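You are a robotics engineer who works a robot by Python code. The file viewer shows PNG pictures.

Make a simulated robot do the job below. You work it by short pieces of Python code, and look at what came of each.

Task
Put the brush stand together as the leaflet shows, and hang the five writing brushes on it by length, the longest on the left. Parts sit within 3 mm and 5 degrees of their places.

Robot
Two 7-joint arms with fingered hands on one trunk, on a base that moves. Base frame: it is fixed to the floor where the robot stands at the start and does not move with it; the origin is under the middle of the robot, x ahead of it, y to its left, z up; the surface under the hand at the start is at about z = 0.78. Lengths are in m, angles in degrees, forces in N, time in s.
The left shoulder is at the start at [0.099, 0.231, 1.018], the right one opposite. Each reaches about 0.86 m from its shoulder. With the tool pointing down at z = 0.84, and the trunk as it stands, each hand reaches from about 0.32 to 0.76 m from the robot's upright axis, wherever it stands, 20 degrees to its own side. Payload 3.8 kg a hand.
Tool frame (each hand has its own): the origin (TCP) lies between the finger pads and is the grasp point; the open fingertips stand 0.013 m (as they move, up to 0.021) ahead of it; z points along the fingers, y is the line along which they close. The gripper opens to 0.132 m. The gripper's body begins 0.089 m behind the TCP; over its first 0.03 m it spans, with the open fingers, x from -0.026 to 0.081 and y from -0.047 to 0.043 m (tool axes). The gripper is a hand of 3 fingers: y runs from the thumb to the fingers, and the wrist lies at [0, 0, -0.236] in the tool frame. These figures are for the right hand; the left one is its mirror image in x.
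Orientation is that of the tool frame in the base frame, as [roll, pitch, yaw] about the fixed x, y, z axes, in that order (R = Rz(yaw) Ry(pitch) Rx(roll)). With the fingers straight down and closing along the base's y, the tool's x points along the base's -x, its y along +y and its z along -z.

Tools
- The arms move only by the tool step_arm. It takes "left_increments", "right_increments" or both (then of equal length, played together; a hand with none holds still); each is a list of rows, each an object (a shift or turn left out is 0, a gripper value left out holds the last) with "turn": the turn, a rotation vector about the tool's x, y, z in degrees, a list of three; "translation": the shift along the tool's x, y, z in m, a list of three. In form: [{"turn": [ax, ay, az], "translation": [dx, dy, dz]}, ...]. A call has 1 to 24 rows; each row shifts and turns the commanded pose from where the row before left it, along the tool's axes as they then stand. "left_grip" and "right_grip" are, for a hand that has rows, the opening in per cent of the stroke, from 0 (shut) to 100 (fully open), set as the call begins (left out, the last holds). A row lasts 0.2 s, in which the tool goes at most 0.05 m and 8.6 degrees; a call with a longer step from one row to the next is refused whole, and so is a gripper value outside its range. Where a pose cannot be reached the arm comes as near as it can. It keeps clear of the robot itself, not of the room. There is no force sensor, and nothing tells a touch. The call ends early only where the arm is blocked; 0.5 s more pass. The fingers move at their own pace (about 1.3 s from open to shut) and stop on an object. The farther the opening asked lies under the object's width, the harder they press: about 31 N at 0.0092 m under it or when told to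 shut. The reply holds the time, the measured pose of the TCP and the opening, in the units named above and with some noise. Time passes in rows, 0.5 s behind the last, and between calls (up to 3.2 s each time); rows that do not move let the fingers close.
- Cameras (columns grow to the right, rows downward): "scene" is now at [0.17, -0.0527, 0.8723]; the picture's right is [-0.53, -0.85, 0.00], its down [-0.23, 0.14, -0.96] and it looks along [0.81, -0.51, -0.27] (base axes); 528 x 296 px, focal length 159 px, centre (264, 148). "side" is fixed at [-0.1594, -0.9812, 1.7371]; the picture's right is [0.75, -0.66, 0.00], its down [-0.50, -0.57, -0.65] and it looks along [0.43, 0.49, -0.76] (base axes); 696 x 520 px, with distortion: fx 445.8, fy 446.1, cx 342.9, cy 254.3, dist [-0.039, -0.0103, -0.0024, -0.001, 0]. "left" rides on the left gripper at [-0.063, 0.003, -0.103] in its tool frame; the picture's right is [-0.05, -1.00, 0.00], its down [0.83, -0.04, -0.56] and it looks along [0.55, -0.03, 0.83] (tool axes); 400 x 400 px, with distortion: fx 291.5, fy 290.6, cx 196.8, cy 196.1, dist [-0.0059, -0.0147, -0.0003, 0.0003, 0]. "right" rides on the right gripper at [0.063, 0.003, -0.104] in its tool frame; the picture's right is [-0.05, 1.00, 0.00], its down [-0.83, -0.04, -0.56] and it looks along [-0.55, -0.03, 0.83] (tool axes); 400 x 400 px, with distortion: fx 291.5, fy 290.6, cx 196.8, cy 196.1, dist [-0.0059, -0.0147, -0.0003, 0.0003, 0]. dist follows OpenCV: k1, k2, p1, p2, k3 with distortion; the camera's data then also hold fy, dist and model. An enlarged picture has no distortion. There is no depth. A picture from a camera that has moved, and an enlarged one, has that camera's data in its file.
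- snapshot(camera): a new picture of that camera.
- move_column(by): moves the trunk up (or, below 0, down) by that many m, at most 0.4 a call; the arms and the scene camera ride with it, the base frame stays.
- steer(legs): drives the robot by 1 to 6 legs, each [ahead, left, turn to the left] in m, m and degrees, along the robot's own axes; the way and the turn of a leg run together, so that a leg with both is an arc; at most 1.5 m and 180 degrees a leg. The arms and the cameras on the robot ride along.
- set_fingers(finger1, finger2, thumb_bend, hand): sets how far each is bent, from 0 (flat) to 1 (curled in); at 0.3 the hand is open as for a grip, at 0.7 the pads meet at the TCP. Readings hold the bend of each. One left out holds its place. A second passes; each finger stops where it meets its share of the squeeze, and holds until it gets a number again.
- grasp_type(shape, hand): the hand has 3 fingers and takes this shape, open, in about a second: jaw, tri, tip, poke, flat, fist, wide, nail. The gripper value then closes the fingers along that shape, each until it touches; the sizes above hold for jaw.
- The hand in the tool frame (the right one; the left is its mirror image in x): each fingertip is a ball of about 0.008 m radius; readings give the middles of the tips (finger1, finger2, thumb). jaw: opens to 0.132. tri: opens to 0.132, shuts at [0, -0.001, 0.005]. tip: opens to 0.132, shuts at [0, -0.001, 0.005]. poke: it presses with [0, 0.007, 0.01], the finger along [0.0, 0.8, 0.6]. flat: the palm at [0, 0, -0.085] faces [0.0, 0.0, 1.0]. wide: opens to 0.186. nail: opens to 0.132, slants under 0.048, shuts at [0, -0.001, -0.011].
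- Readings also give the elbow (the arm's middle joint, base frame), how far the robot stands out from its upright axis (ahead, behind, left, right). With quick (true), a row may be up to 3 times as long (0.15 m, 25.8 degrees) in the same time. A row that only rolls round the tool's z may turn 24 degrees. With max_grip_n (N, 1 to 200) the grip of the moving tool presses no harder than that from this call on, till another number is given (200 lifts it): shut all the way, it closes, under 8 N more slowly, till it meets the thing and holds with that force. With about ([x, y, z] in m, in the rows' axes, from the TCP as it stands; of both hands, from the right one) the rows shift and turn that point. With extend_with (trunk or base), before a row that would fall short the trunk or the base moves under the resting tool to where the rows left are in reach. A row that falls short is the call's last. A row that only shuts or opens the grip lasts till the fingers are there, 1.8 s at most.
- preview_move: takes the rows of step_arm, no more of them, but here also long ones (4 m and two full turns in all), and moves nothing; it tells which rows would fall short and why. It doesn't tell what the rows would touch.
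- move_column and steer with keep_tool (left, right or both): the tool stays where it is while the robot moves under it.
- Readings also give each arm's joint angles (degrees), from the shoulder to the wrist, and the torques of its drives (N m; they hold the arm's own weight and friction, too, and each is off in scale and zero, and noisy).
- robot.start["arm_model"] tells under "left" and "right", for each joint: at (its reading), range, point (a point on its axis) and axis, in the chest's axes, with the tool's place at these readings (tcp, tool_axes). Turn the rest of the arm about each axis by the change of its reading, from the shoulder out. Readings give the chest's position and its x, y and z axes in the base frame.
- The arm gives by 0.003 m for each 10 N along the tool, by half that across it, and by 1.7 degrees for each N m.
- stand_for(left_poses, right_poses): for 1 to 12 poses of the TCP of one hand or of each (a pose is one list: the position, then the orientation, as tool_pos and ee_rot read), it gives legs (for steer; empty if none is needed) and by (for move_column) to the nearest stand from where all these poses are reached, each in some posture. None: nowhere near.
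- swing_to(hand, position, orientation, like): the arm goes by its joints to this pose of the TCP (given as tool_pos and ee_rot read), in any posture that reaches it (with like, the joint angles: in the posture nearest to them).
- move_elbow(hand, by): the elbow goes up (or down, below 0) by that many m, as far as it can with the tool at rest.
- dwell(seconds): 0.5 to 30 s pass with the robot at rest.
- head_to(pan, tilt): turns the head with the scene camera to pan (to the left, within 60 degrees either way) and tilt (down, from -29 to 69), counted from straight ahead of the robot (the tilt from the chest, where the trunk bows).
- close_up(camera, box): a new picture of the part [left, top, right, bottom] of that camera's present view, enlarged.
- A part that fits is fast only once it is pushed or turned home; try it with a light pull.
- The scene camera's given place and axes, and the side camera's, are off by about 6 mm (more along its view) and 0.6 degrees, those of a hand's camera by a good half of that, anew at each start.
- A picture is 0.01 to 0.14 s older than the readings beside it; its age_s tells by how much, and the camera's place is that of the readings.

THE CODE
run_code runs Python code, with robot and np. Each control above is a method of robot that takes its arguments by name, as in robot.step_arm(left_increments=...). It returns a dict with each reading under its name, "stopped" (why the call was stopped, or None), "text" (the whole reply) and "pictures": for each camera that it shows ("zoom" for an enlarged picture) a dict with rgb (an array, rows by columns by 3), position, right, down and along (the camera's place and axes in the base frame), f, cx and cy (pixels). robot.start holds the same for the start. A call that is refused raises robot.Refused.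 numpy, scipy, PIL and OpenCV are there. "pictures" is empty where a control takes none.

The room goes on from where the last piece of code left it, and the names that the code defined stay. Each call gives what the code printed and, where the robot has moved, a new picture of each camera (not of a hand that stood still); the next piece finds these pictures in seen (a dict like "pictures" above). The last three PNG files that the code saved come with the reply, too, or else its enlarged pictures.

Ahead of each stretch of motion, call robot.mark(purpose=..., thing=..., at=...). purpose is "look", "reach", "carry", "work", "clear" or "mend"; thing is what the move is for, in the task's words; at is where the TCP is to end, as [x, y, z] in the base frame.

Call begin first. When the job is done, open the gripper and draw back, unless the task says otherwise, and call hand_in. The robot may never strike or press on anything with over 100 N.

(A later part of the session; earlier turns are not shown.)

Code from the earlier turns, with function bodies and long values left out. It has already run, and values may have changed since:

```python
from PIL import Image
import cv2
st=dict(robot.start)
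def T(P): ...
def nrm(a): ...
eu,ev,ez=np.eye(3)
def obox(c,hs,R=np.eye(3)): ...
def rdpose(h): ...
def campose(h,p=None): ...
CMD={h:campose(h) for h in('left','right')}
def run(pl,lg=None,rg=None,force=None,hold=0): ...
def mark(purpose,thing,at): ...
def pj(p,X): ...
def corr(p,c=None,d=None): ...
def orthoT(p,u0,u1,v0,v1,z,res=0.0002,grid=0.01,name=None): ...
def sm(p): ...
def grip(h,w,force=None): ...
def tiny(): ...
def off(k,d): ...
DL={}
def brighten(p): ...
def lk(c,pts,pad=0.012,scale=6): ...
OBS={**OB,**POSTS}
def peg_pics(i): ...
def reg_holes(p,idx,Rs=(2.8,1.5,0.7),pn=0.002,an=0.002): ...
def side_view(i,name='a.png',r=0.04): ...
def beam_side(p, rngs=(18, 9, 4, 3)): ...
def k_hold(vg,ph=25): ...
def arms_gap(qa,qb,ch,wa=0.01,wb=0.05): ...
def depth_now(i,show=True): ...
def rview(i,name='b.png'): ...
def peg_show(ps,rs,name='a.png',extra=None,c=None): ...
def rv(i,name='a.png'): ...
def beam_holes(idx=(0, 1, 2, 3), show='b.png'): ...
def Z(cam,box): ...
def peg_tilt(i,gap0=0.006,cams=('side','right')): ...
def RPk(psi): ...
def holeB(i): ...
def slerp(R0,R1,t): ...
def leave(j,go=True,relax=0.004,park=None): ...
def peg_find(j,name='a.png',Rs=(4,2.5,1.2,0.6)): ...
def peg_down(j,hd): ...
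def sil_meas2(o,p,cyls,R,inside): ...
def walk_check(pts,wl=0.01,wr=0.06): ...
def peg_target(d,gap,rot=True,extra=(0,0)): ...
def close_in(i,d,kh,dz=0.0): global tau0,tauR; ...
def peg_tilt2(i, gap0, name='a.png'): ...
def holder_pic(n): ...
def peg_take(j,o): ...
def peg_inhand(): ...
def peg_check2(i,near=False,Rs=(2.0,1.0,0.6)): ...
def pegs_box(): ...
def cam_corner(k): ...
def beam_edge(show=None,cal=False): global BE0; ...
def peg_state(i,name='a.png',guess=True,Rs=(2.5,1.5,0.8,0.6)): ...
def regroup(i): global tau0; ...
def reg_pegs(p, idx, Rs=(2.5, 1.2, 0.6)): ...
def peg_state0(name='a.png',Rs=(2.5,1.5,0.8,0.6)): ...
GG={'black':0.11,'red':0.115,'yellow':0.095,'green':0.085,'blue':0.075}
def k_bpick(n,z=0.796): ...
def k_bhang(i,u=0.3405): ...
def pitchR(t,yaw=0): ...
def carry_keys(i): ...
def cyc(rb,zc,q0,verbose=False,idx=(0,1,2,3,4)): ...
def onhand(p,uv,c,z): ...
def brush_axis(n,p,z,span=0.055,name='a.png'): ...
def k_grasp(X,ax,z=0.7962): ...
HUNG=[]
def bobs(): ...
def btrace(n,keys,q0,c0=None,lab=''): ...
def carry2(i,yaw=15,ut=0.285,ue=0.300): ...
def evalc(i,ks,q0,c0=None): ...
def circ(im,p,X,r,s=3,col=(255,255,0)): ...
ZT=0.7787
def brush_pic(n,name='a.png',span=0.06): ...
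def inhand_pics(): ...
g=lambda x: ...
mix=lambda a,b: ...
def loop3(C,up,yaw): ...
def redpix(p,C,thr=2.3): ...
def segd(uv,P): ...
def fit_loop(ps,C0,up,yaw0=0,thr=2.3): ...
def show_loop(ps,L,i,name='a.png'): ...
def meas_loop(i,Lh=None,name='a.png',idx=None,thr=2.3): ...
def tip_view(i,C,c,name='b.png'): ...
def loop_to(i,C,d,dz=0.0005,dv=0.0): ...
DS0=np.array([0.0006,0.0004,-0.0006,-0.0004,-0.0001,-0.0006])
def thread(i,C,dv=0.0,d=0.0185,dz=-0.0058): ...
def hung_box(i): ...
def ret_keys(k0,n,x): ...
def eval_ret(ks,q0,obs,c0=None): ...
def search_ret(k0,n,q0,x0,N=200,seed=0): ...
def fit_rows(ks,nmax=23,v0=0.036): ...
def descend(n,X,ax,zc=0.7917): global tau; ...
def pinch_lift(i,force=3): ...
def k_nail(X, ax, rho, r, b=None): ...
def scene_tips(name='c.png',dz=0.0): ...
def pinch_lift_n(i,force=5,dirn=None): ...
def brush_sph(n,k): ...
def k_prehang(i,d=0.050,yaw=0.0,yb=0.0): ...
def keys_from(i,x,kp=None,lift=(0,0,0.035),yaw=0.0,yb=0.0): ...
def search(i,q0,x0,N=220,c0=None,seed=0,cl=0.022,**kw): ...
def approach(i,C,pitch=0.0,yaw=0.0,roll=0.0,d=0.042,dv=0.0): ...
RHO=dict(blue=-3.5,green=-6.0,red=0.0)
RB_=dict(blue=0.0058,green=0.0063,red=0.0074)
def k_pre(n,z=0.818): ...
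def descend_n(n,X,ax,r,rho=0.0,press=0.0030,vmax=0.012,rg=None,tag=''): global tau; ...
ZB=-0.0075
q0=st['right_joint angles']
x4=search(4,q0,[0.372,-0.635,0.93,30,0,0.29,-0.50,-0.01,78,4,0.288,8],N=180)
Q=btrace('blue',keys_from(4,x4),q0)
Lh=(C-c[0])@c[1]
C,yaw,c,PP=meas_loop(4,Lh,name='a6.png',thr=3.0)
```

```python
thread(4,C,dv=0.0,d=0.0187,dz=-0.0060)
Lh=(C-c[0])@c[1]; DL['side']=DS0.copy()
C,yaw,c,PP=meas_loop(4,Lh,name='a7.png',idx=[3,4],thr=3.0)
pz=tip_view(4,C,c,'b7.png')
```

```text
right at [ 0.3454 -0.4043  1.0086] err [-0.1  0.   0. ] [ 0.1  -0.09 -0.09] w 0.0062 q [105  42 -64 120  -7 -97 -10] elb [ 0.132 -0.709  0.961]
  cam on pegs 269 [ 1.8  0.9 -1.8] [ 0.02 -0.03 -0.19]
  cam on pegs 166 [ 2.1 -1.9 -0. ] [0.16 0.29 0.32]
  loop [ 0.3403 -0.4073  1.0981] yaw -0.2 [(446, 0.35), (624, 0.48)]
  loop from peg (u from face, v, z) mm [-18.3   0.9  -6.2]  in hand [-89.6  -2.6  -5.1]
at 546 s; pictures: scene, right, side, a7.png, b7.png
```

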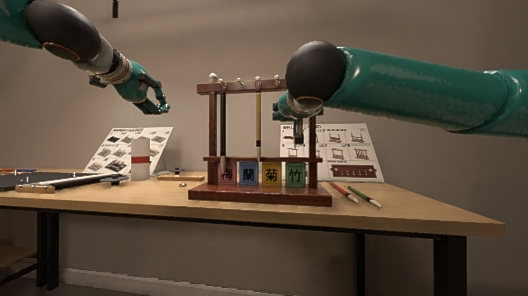

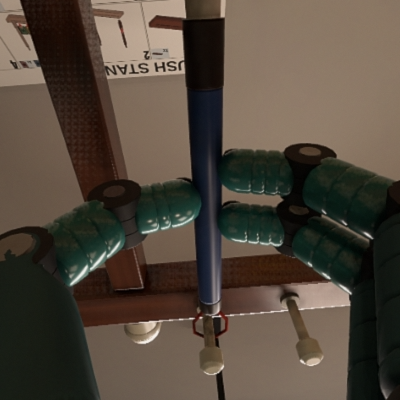

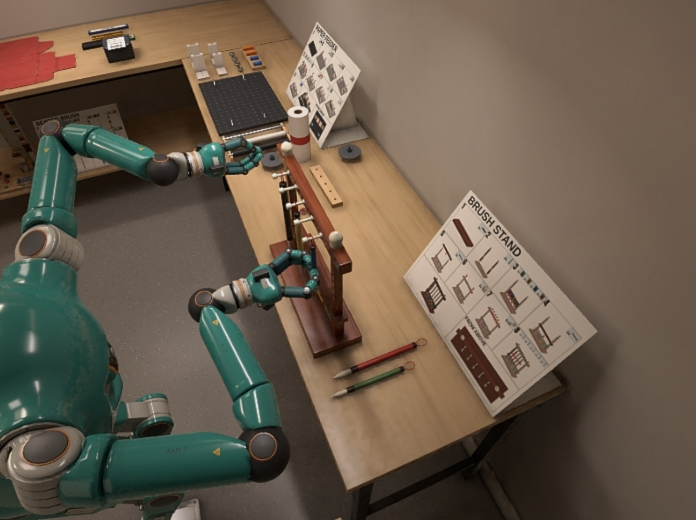

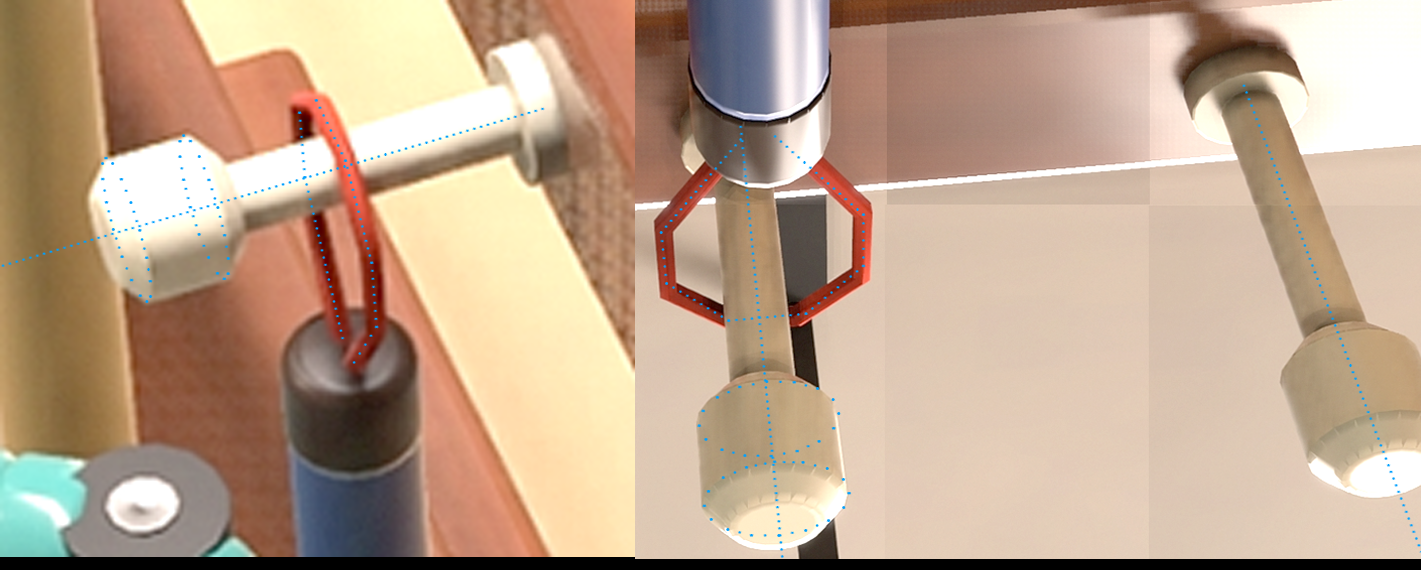

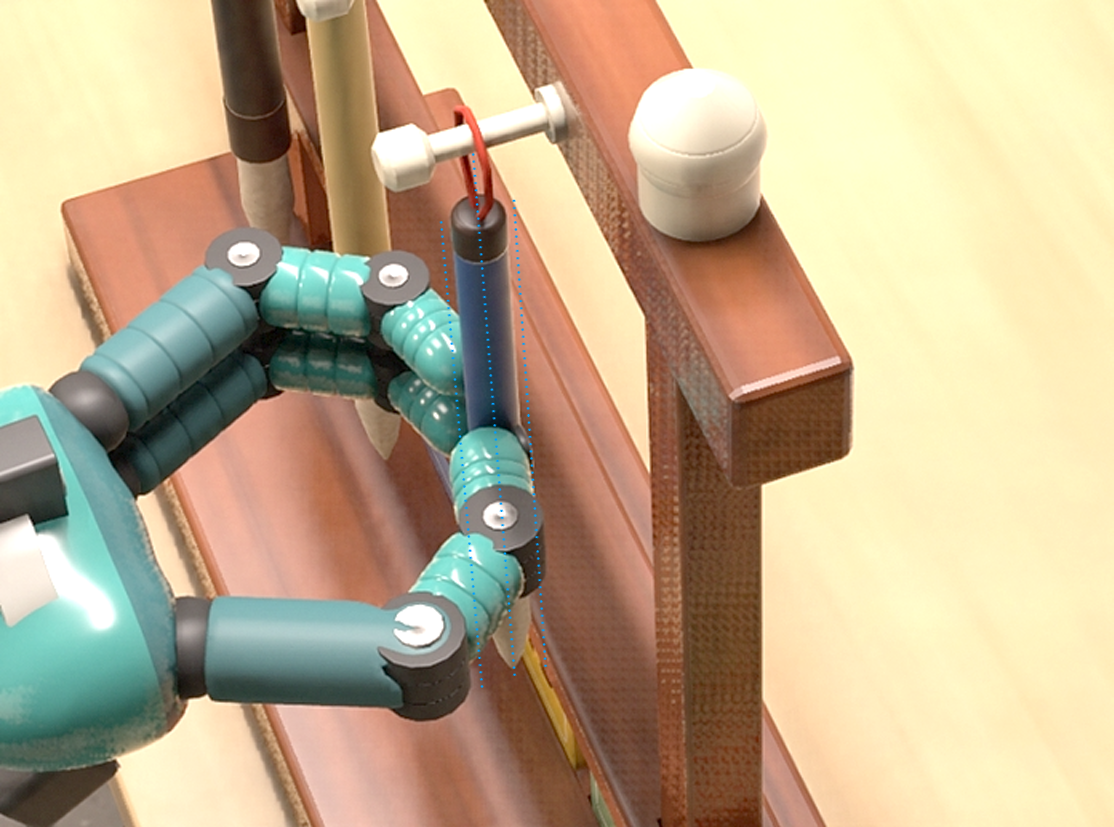

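```python
mark('clear','blue brush',campose('right')[0]-eu*0.03)
grip('right',0.0178); HUNG.append(4); OBS['hung4']=hung_box(4)
C,yaw,c,PP=meas_loop(4,Lh,name='a8.png',idx=[3,4],thr=3.0)
GG['green']=0.075; RHO['green']=-7.5; RB_['green']=0.0067
for x in ([0.385,-0.595,0.915,28,0,0.295,-0.49,0.985,70,6,0.300,3,-0.003],[0.385,-0.60,0.91,28,0,0.30,-0.495,0.98,68,5,0.305,3,-0.003]):
    cs,mg,jump,nr,Q=eval_ret(ret_keys(CMD['right'],'green',x),st['right_joint angles'],OBS); print(round(mg),round(jump),nr,[(round(c[0]*1000),c[1][:7]) for c in cs],Q[:,3].max().round(),Q[:,5].min().round(),Q[-1].round())
```

```text
right at [ 0.3453 -0.4042  1.008 ] err [-0.3  0.1 -0.5] [ 0.08 -0.02 -0.07] w 0.0166 q [104  42 -64 120  -7 -97 -10] elb [ 0.134 -0.708  0.966]
   tips [[0.0115, 0.0167, -0.0111], [-0.0115, 0.0163, -0.0099], [0.0001, -0.0177, -0.0119]]
  cam on pegs 259 [ 2.8  3.3 -3.6] [-0.01 -0.05 -0.24]
  cam on pegs 150 [ 1.7 -1.8 -0. ] [0.23 0.29 0.35]
  loop [ 0.3404 -0.4076  1.0981] yaw -4.2 [(474, 0.38), (612, 0.45)]
  loop from peg (u from face, v, z) mm [-18.2   0.5  -6.2]  in hand [-90.1  -3.1  -5. ]
9 14 15 [(1, 'hung4'), (8, 'hung4'), (24, 'hung4'), (45, 'postR'), (38, 'postR'), (40, 'postR'), (52, 'postR'), (55, 'postR'), (66, 'postR'), (66, 'stand_b'), (65, 'stand_b'), (64, 'lying'), (48, 'lying'), (24, 'lying'), (10, 'lying')] 135.0 -103.0 [ 106.   45.  -45.   52.   76. -101.  -63.]
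10 14 15 [(1, 'hung4'), (6, 'hung4'), (19, 'hung4'), (41, 'postR'), (38, 'postR'), (41, 'postR'), (53, 'postR'), (58, 'postR'), (71, 'postR'), (70, 'stand_b'), (68, 'stand_b'), (62, 'lying'), (47, 'lying'), (24, 'lying'), (10, 'lying')] 134.0 -104.0 [ 106.   45.  -45.   52.   76. -101.  -63.]
at 547 s; pictures: scene, right, side, a8.png
```

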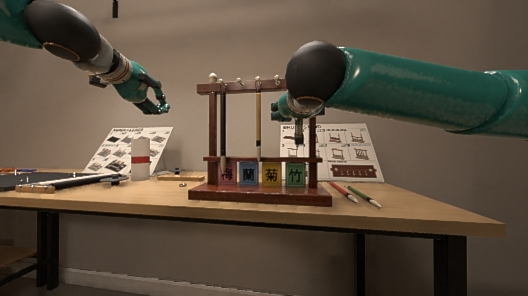

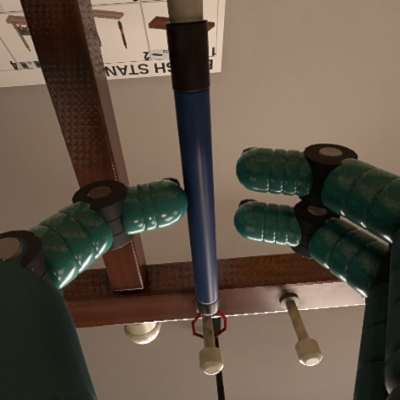

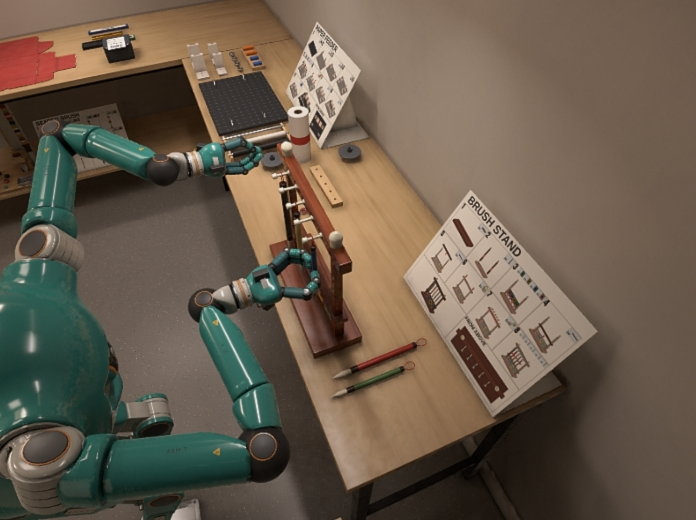

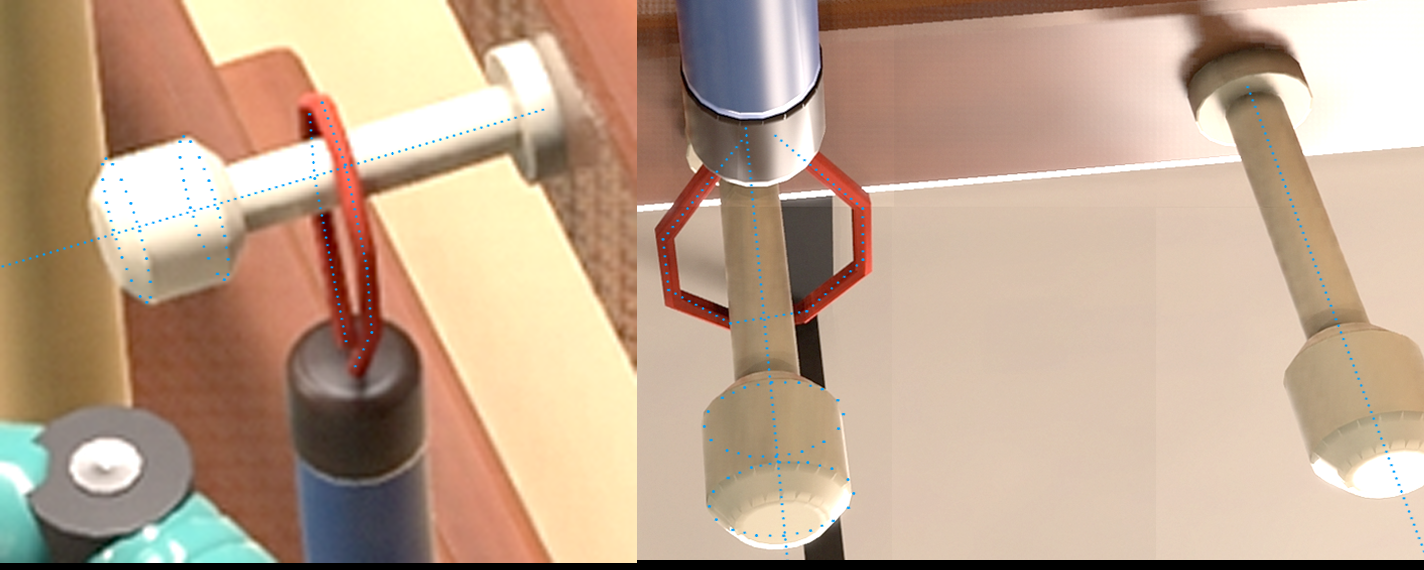

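```python
ks=ret_keys(CMD['right'],'green',[0.385,-0.595,0.915,28,0,0.295,-0.49,0.985,70,6,0.300,3,-0.003]); ks[0]=off(CMD['right'],(-0.034,-0.007,0))
mark('reach','green brush',k_bpick('green',0.779)[0])
pl=fit_rows(ks,20,v0=0.032); print(len(pl['right']),[np.round((k[0]-CMD['right'][0])*1000,1).tolist() for k in pl['right'][:5]])
run(pl,hold=1)
DL.pop('right',None); DL['side']=DS0.copy()
p,z,c=brush_pic('green'); X,ax,r=brush_axis('green',p,z,span=0.04,name='a3.png')
print('axis in tool',(X-c[0])@c[1],ax@c[1])
pz=lk('right',[(0.36,-0.53,0.785),(0.43,-0.53,0.785),(0.36,-0.61,0.785),(0.43,-0.61,0.785)],0.003,scale=3)
Image.fromarray(orthoT(brighten(pz),0.35,0.43,-0.62,-0.52,ZT+0.0075,res=0.00015,grid=0.01)).save('b3.png')
def rack_pic(name='c3.png',s=1.6):
    pz=lk('scene',[(0.34,-0.10,1.16),(0.34,-0.51,1.16),(0.30,-0.12,0.78),(0.30,-0.50,0.78)],0.005,scale=6)
    Image.fromarray(cv2.resize(brighten(pz)['rgb'],None,fx=s,fy=s,interpolation=cv2.INTER_CUBIC)).save(name); return pz
pz=rack_pic(s=1.2)
```

```text
20 [[-15.4, -3.2, 0.0], [-35.8, -15.6, -2.6], [-40.4, -37.4, -9.1], [-45.0, -59.2, -15.6], [-46.0, -79.3, -22.7]]
right at [ 0.405  -0.5921  0.8198] err [-0.   0.8  1.8] [ 0.16 -0.19  0.12] w 0.017 q [ 106   45  -44   52   75 -102  -63] elb [ 0.133 -0.727  0.989]
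axis v -0.5898 yaw 0.05 r 6.40
axis in tool [ 0.0001 -0.0023  0.0346] [-0.9999 -0.0124  0.0017]
at 552 s; pictures: scene, right, side, a3.png, b3.png, c3.png
```

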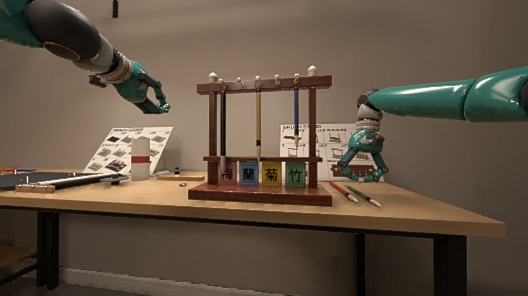

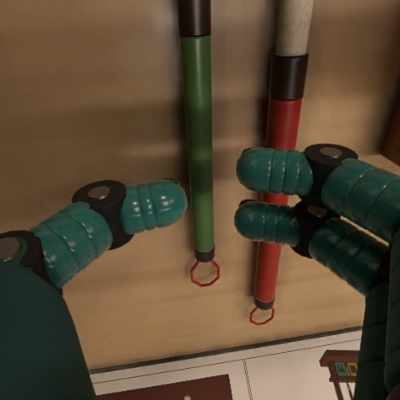

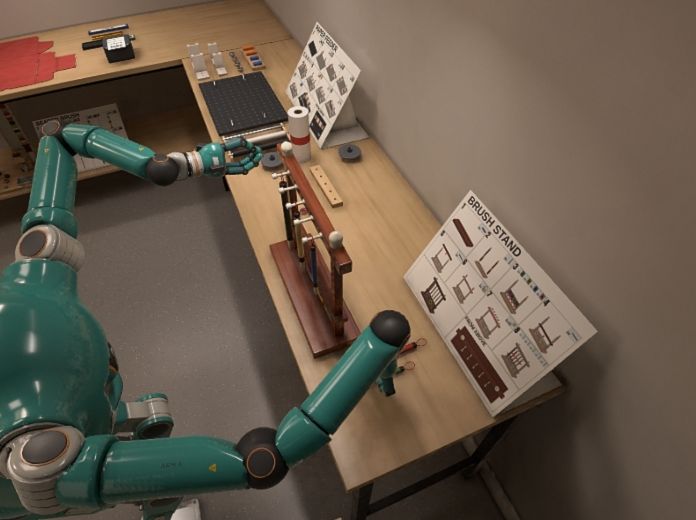

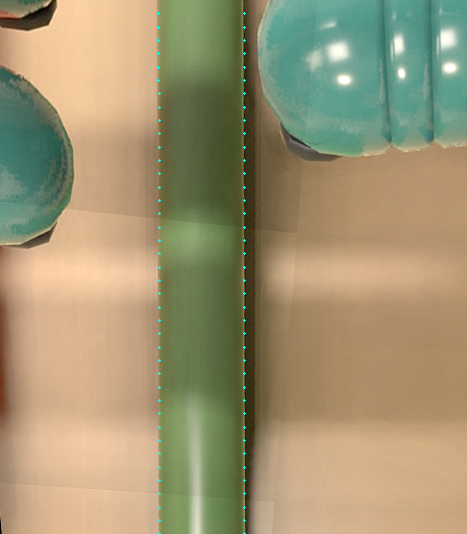

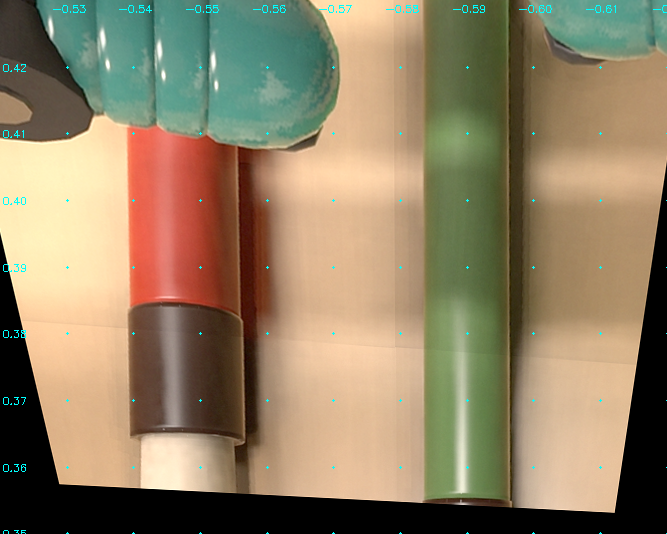

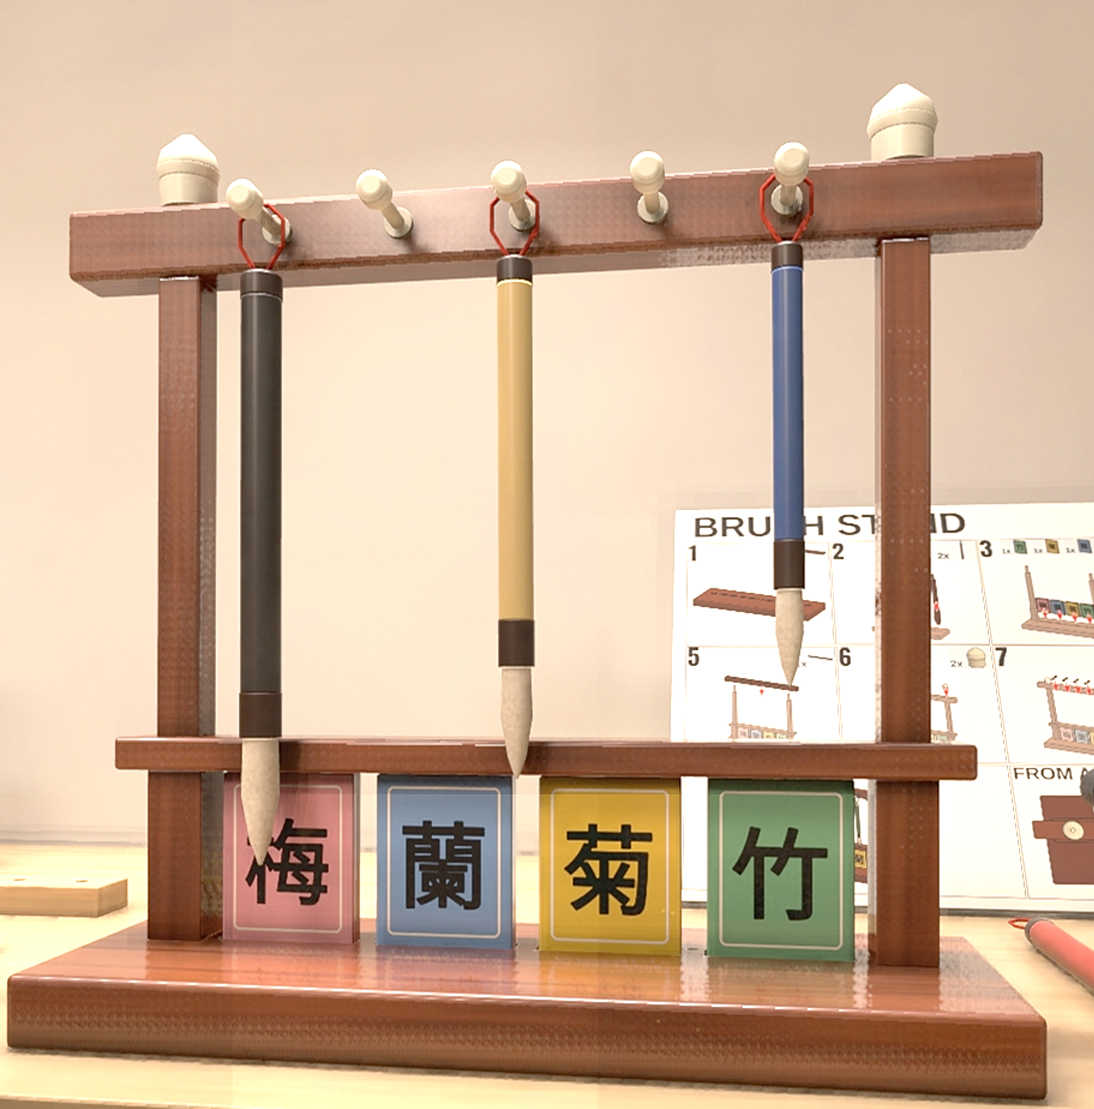

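```python
X2,ax2,c=descend_n('green',X,ax,0.0064,rho=-7.5,press=0.0030,vmax=0.011,tag='4')
```

```text
goal [ 0.405  -0.5906  0.7796] d 5.8
right at [ 0.4059 -0.5918  0.7825] err [ 0.9 -0.4  5.9] [ 0.21 -0.1  -0.05] w 0.0172 q [103  43 -44  52  73 -98 -63] elb [ 0.131 -0.727  0.967]
(array([-0.6,  0.2,  4.3]), array([ 0.02, -0.02,  0.05])) [ 0.0009 -0.0011  0.0029] [[0.0115, 0.0167, -0.0111], [-0.0122, 0.0171, -0.011], [0.0001, -0.0177, -0.0119]]
axis v -0.5912 yaw 0.05 r 6.50
axis in tool [ 0.0009  0.0009 -0.0026] [-1.      0.0031 -0.0012]
at 553 s; pictures: scene, right, side, a4.png, c4.png
```

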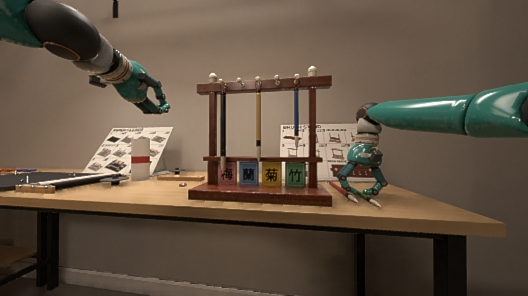

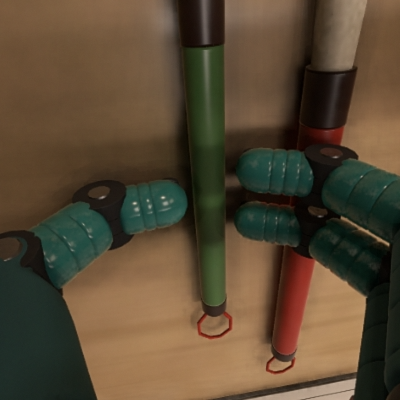

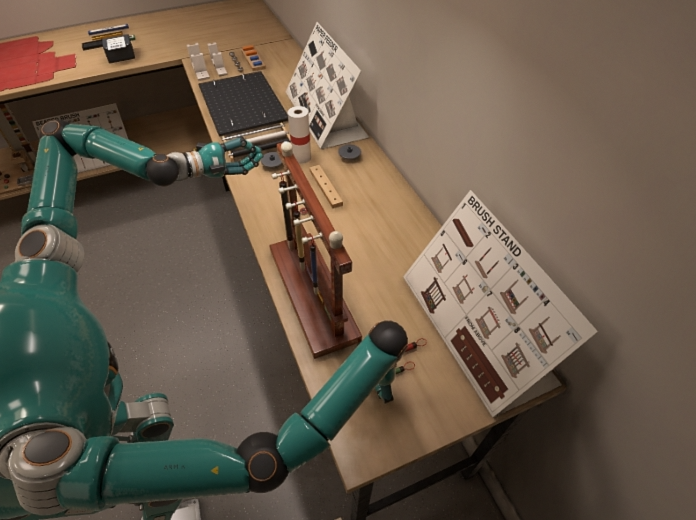

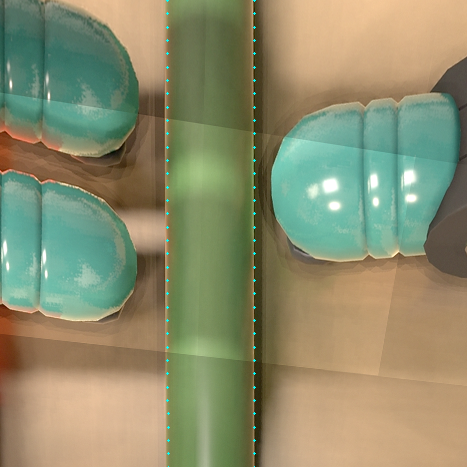

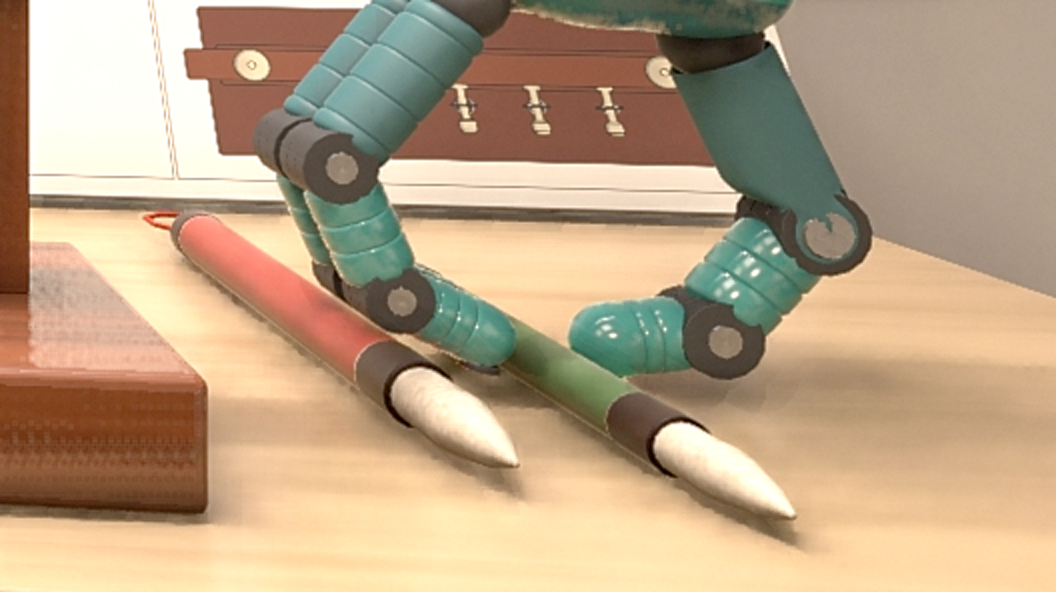

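```python
def tips_overlay(n,X,ax,r,name='a.png',s=3):
    c=campose('right'); tips=np.array(st['right_fingertips'])@c[1].T+c[0]
    pz=lk('scene',[c[0]+np.array([0,y,z]) for z in(0.035,-0.008) for y in(-0.05,0.05)],0.003,scale=6)
    im=cv2.resize(brighten(pz)['rgb'],None,fx=s,fy=s,interpolation=cv2.INTER_CUBIC); o=T(corr(pz)['position'])
    for t in tips: circ(im,pz,t,0.008,s)
    for du in np.arange(-0.05,0.051,0.004):
        Xa=np.r_[X[:2],ZT+r+0.0005]+ax*du; n_=nrm(np.cross(Xa-o,ax))
        for e in(-r,r): w=pj(pz,Xa+e*n_); cv2.circle(im,tuple(int(round((x+0.5)*s-0.5)) for x in np.ravel(w)),1,(0,0,255),-1)
    Image.fromarray(im).save(name)
tips_overlay('green',X2,ax2,0.0064)
print([ (campose('right')[0]).round(4) for _ in range(3)], rdpose('right')[0], CMD['right'][0])
```

```text
[array([ 0.4059, -0.5918,  0.7825]), array([ 0.4059, -0.5918,  0.7825]), array([ 0.4059, -0.5918,  0.7825])] [ 0.4067 -0.5911  0.7818] [ 0.405  -0.5914  0.7766]
at 553 s; pictures: a.png
```

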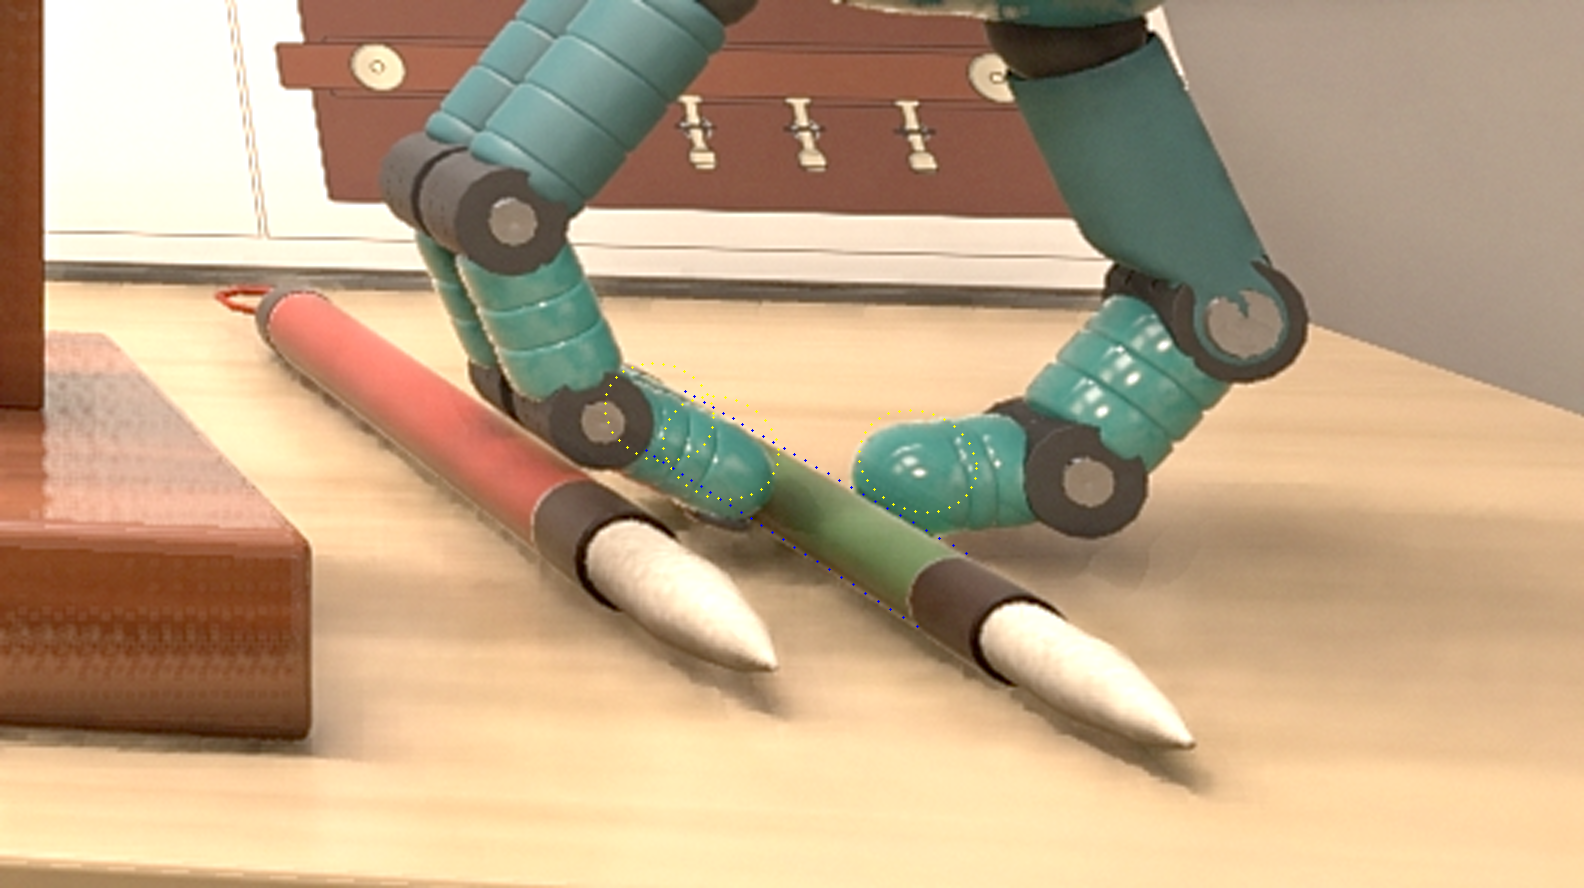

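```python
pinch_lift_n(3)
```

```text
right at [ 0.4061 -0.5922  0.7826] err [ 1.1 -0.8  6.1] [ 0.2  -0.14 -0.09] w 0.0084 q [103  43 -44  52  73 -98 -63] elb [ 0.131 -0.727  0.967]
   tips [[0.0126, 0.0106, -0.0122], [-0.0126, 0.011, -0.0109], [0.0007, -0.0133, -0.0123]]
(array([-0.3, -0.1,  4.9]), array([-0.15, -0.05, -0.06]))
right at [ 0.406  -0.5935  0.7938] err [ 0.9 -0.1  1.4] [-0.12 -0.05 -0.1 ] w 0.0073 q [ 104   44  -44   52   74 -100  -63] elb [ 0.131 -0.722  0.975]
[[0.0119, 0.0112, -0.0108], [-0.0126, 0.011, -0.0109], [0.0007, -0.0133, -0.0123]] [0.73, 0.73, 0.57]
at 556 s; pictures: scene, right, side, c.png, b.png, a.png
```

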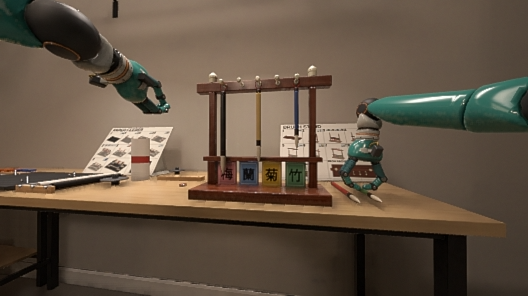

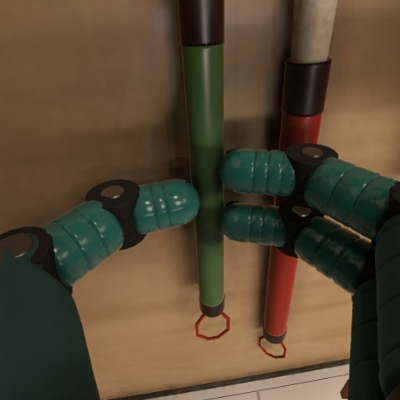

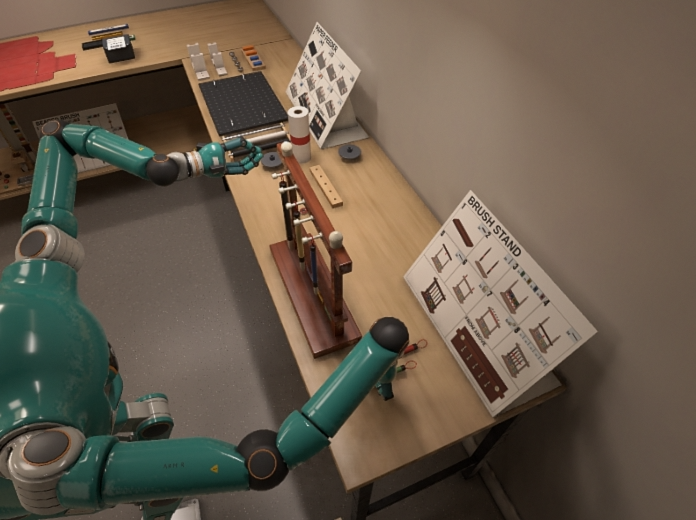

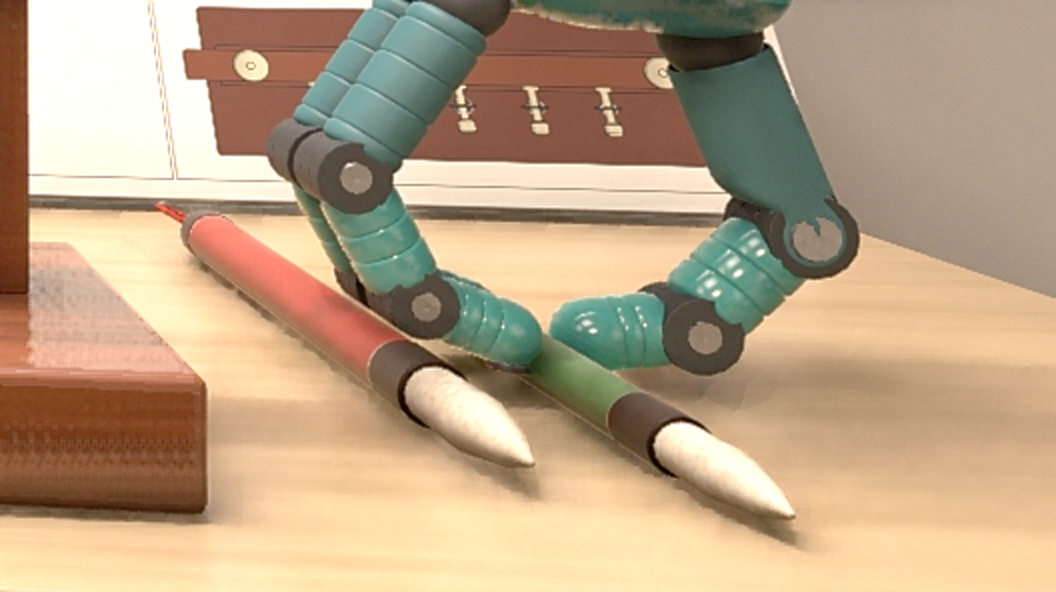

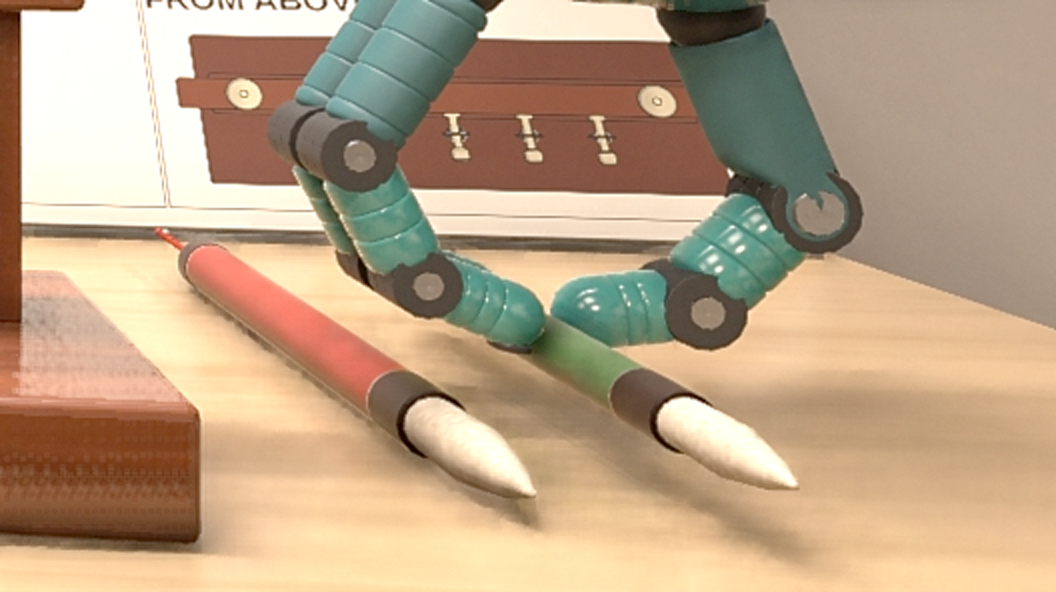

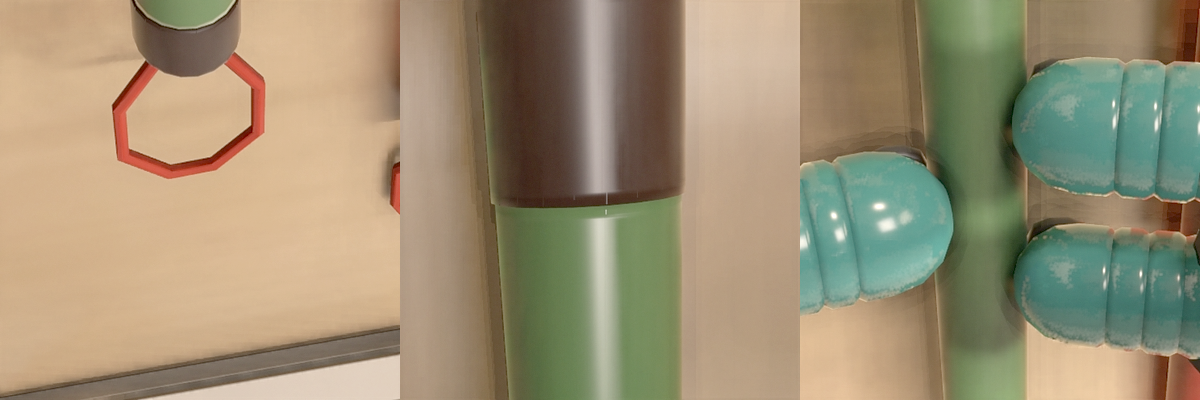

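```python
OBS['lying']=obox((0.425,-0.552,0.79),(0.137,0.012,0.007)); ZB=-0.0055
q0=st['right_joint angles']
x3=search(3,q0,[0.385,-0.605,0.93,28,-2,0.29,-0.50,-0.005,84,4,0.290,6],N=160,yaw=4.0,yb=-0.002)
ks=keys_from(3,x3,yaw=4.0,yb=-0.002); Q=btrace('green',ks,q0); print(Q[::2].round().astype(int))
tiny()
```

```text
159 [0.381, -0.625, 0.966, 35.514, -0.098, 0.289, -0.531, -0.005, 76.004, -0.281, 0.284, 5.125] 7.22
 16 rows; arm 52 hung4 15 ; brush [(66, 'lying'), (84, 'lying'), (99, 'lying'), (106, 'lying'), (105, 'lying'), (77, 'stand'), (54, 'stand'), (40, 'stand'), (40, 'stand'), (51, 'stand'), (30, 'pegro'), (28, 'pegro'), (12, 'pegro'), (2, 'pegro')]
   j4max 140.0 j6min -109.0 margin 4 jump 12.0 qend [ 109.   33.  -67.  119.   -7. -105.   -9.]
[[ 106   44  -43   53   74 -102  -62]
 [ 104   54  -40   76   72 -101  -51]
 [ 102   62  -38   94   66  -98  -43]
 [  99   67  -36  113   56  -95  -32]
 [  98   67  -39  130   40  -97  -19]
 [ 100   60  -48  140   19 -105  -12]
 [ 105   46  -61  135    1 -109  -10]
 [ 108   35  -67  123   -7 -106   -9]]
at 556 s; pictures: z.png
```

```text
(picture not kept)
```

```python
run(fit_rows(ks,20,v0=0.034),hold=1); print(st['right_fingertips'])
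DL['side']=DS0.copy(); DL.pop('right',None)
C,yaw,c,PP=meas_loop(3,np.array([-GG['green']-0.0165,-0.002,ZB]),name='a5.png',thr=3.0)
pz=tip_view(3,C,c,'b5.png')
```

```text
right at [ 0.3125 -0.3522  1.014 ] err [-1.2  1.5  0.3] [-0.05  0.01  0.22] w 0.0055 q [ 109   33  -66  119   -8 -104  -10] elb [ 0.142 -0.658  0.968]
[[0.0119, 0.0112, -0.0108], [-0.0115, 0.011, -0.0104], [0.0007, -0.0133, -0.0123]]
  cam on pegs 371 [ 2.9  2.  -1.8] [-0.04 -0.08 -0.29]
  cam on pegs 99 [ 0.8 -1.7 -2.6] [-0.03  0.21  0.39]
  loop [ 0.3131 -0.3535  1.107 ] yaw -8.3 [(427, 0.31), (644, 0.48)]
  loop from peg (u from face, v, z) mm [-45.2   2.7   2.9]  in hand [-93.   -1.3   0.5]
at 560 s; pictures: scene, right, side, a5.png, b5.png
```

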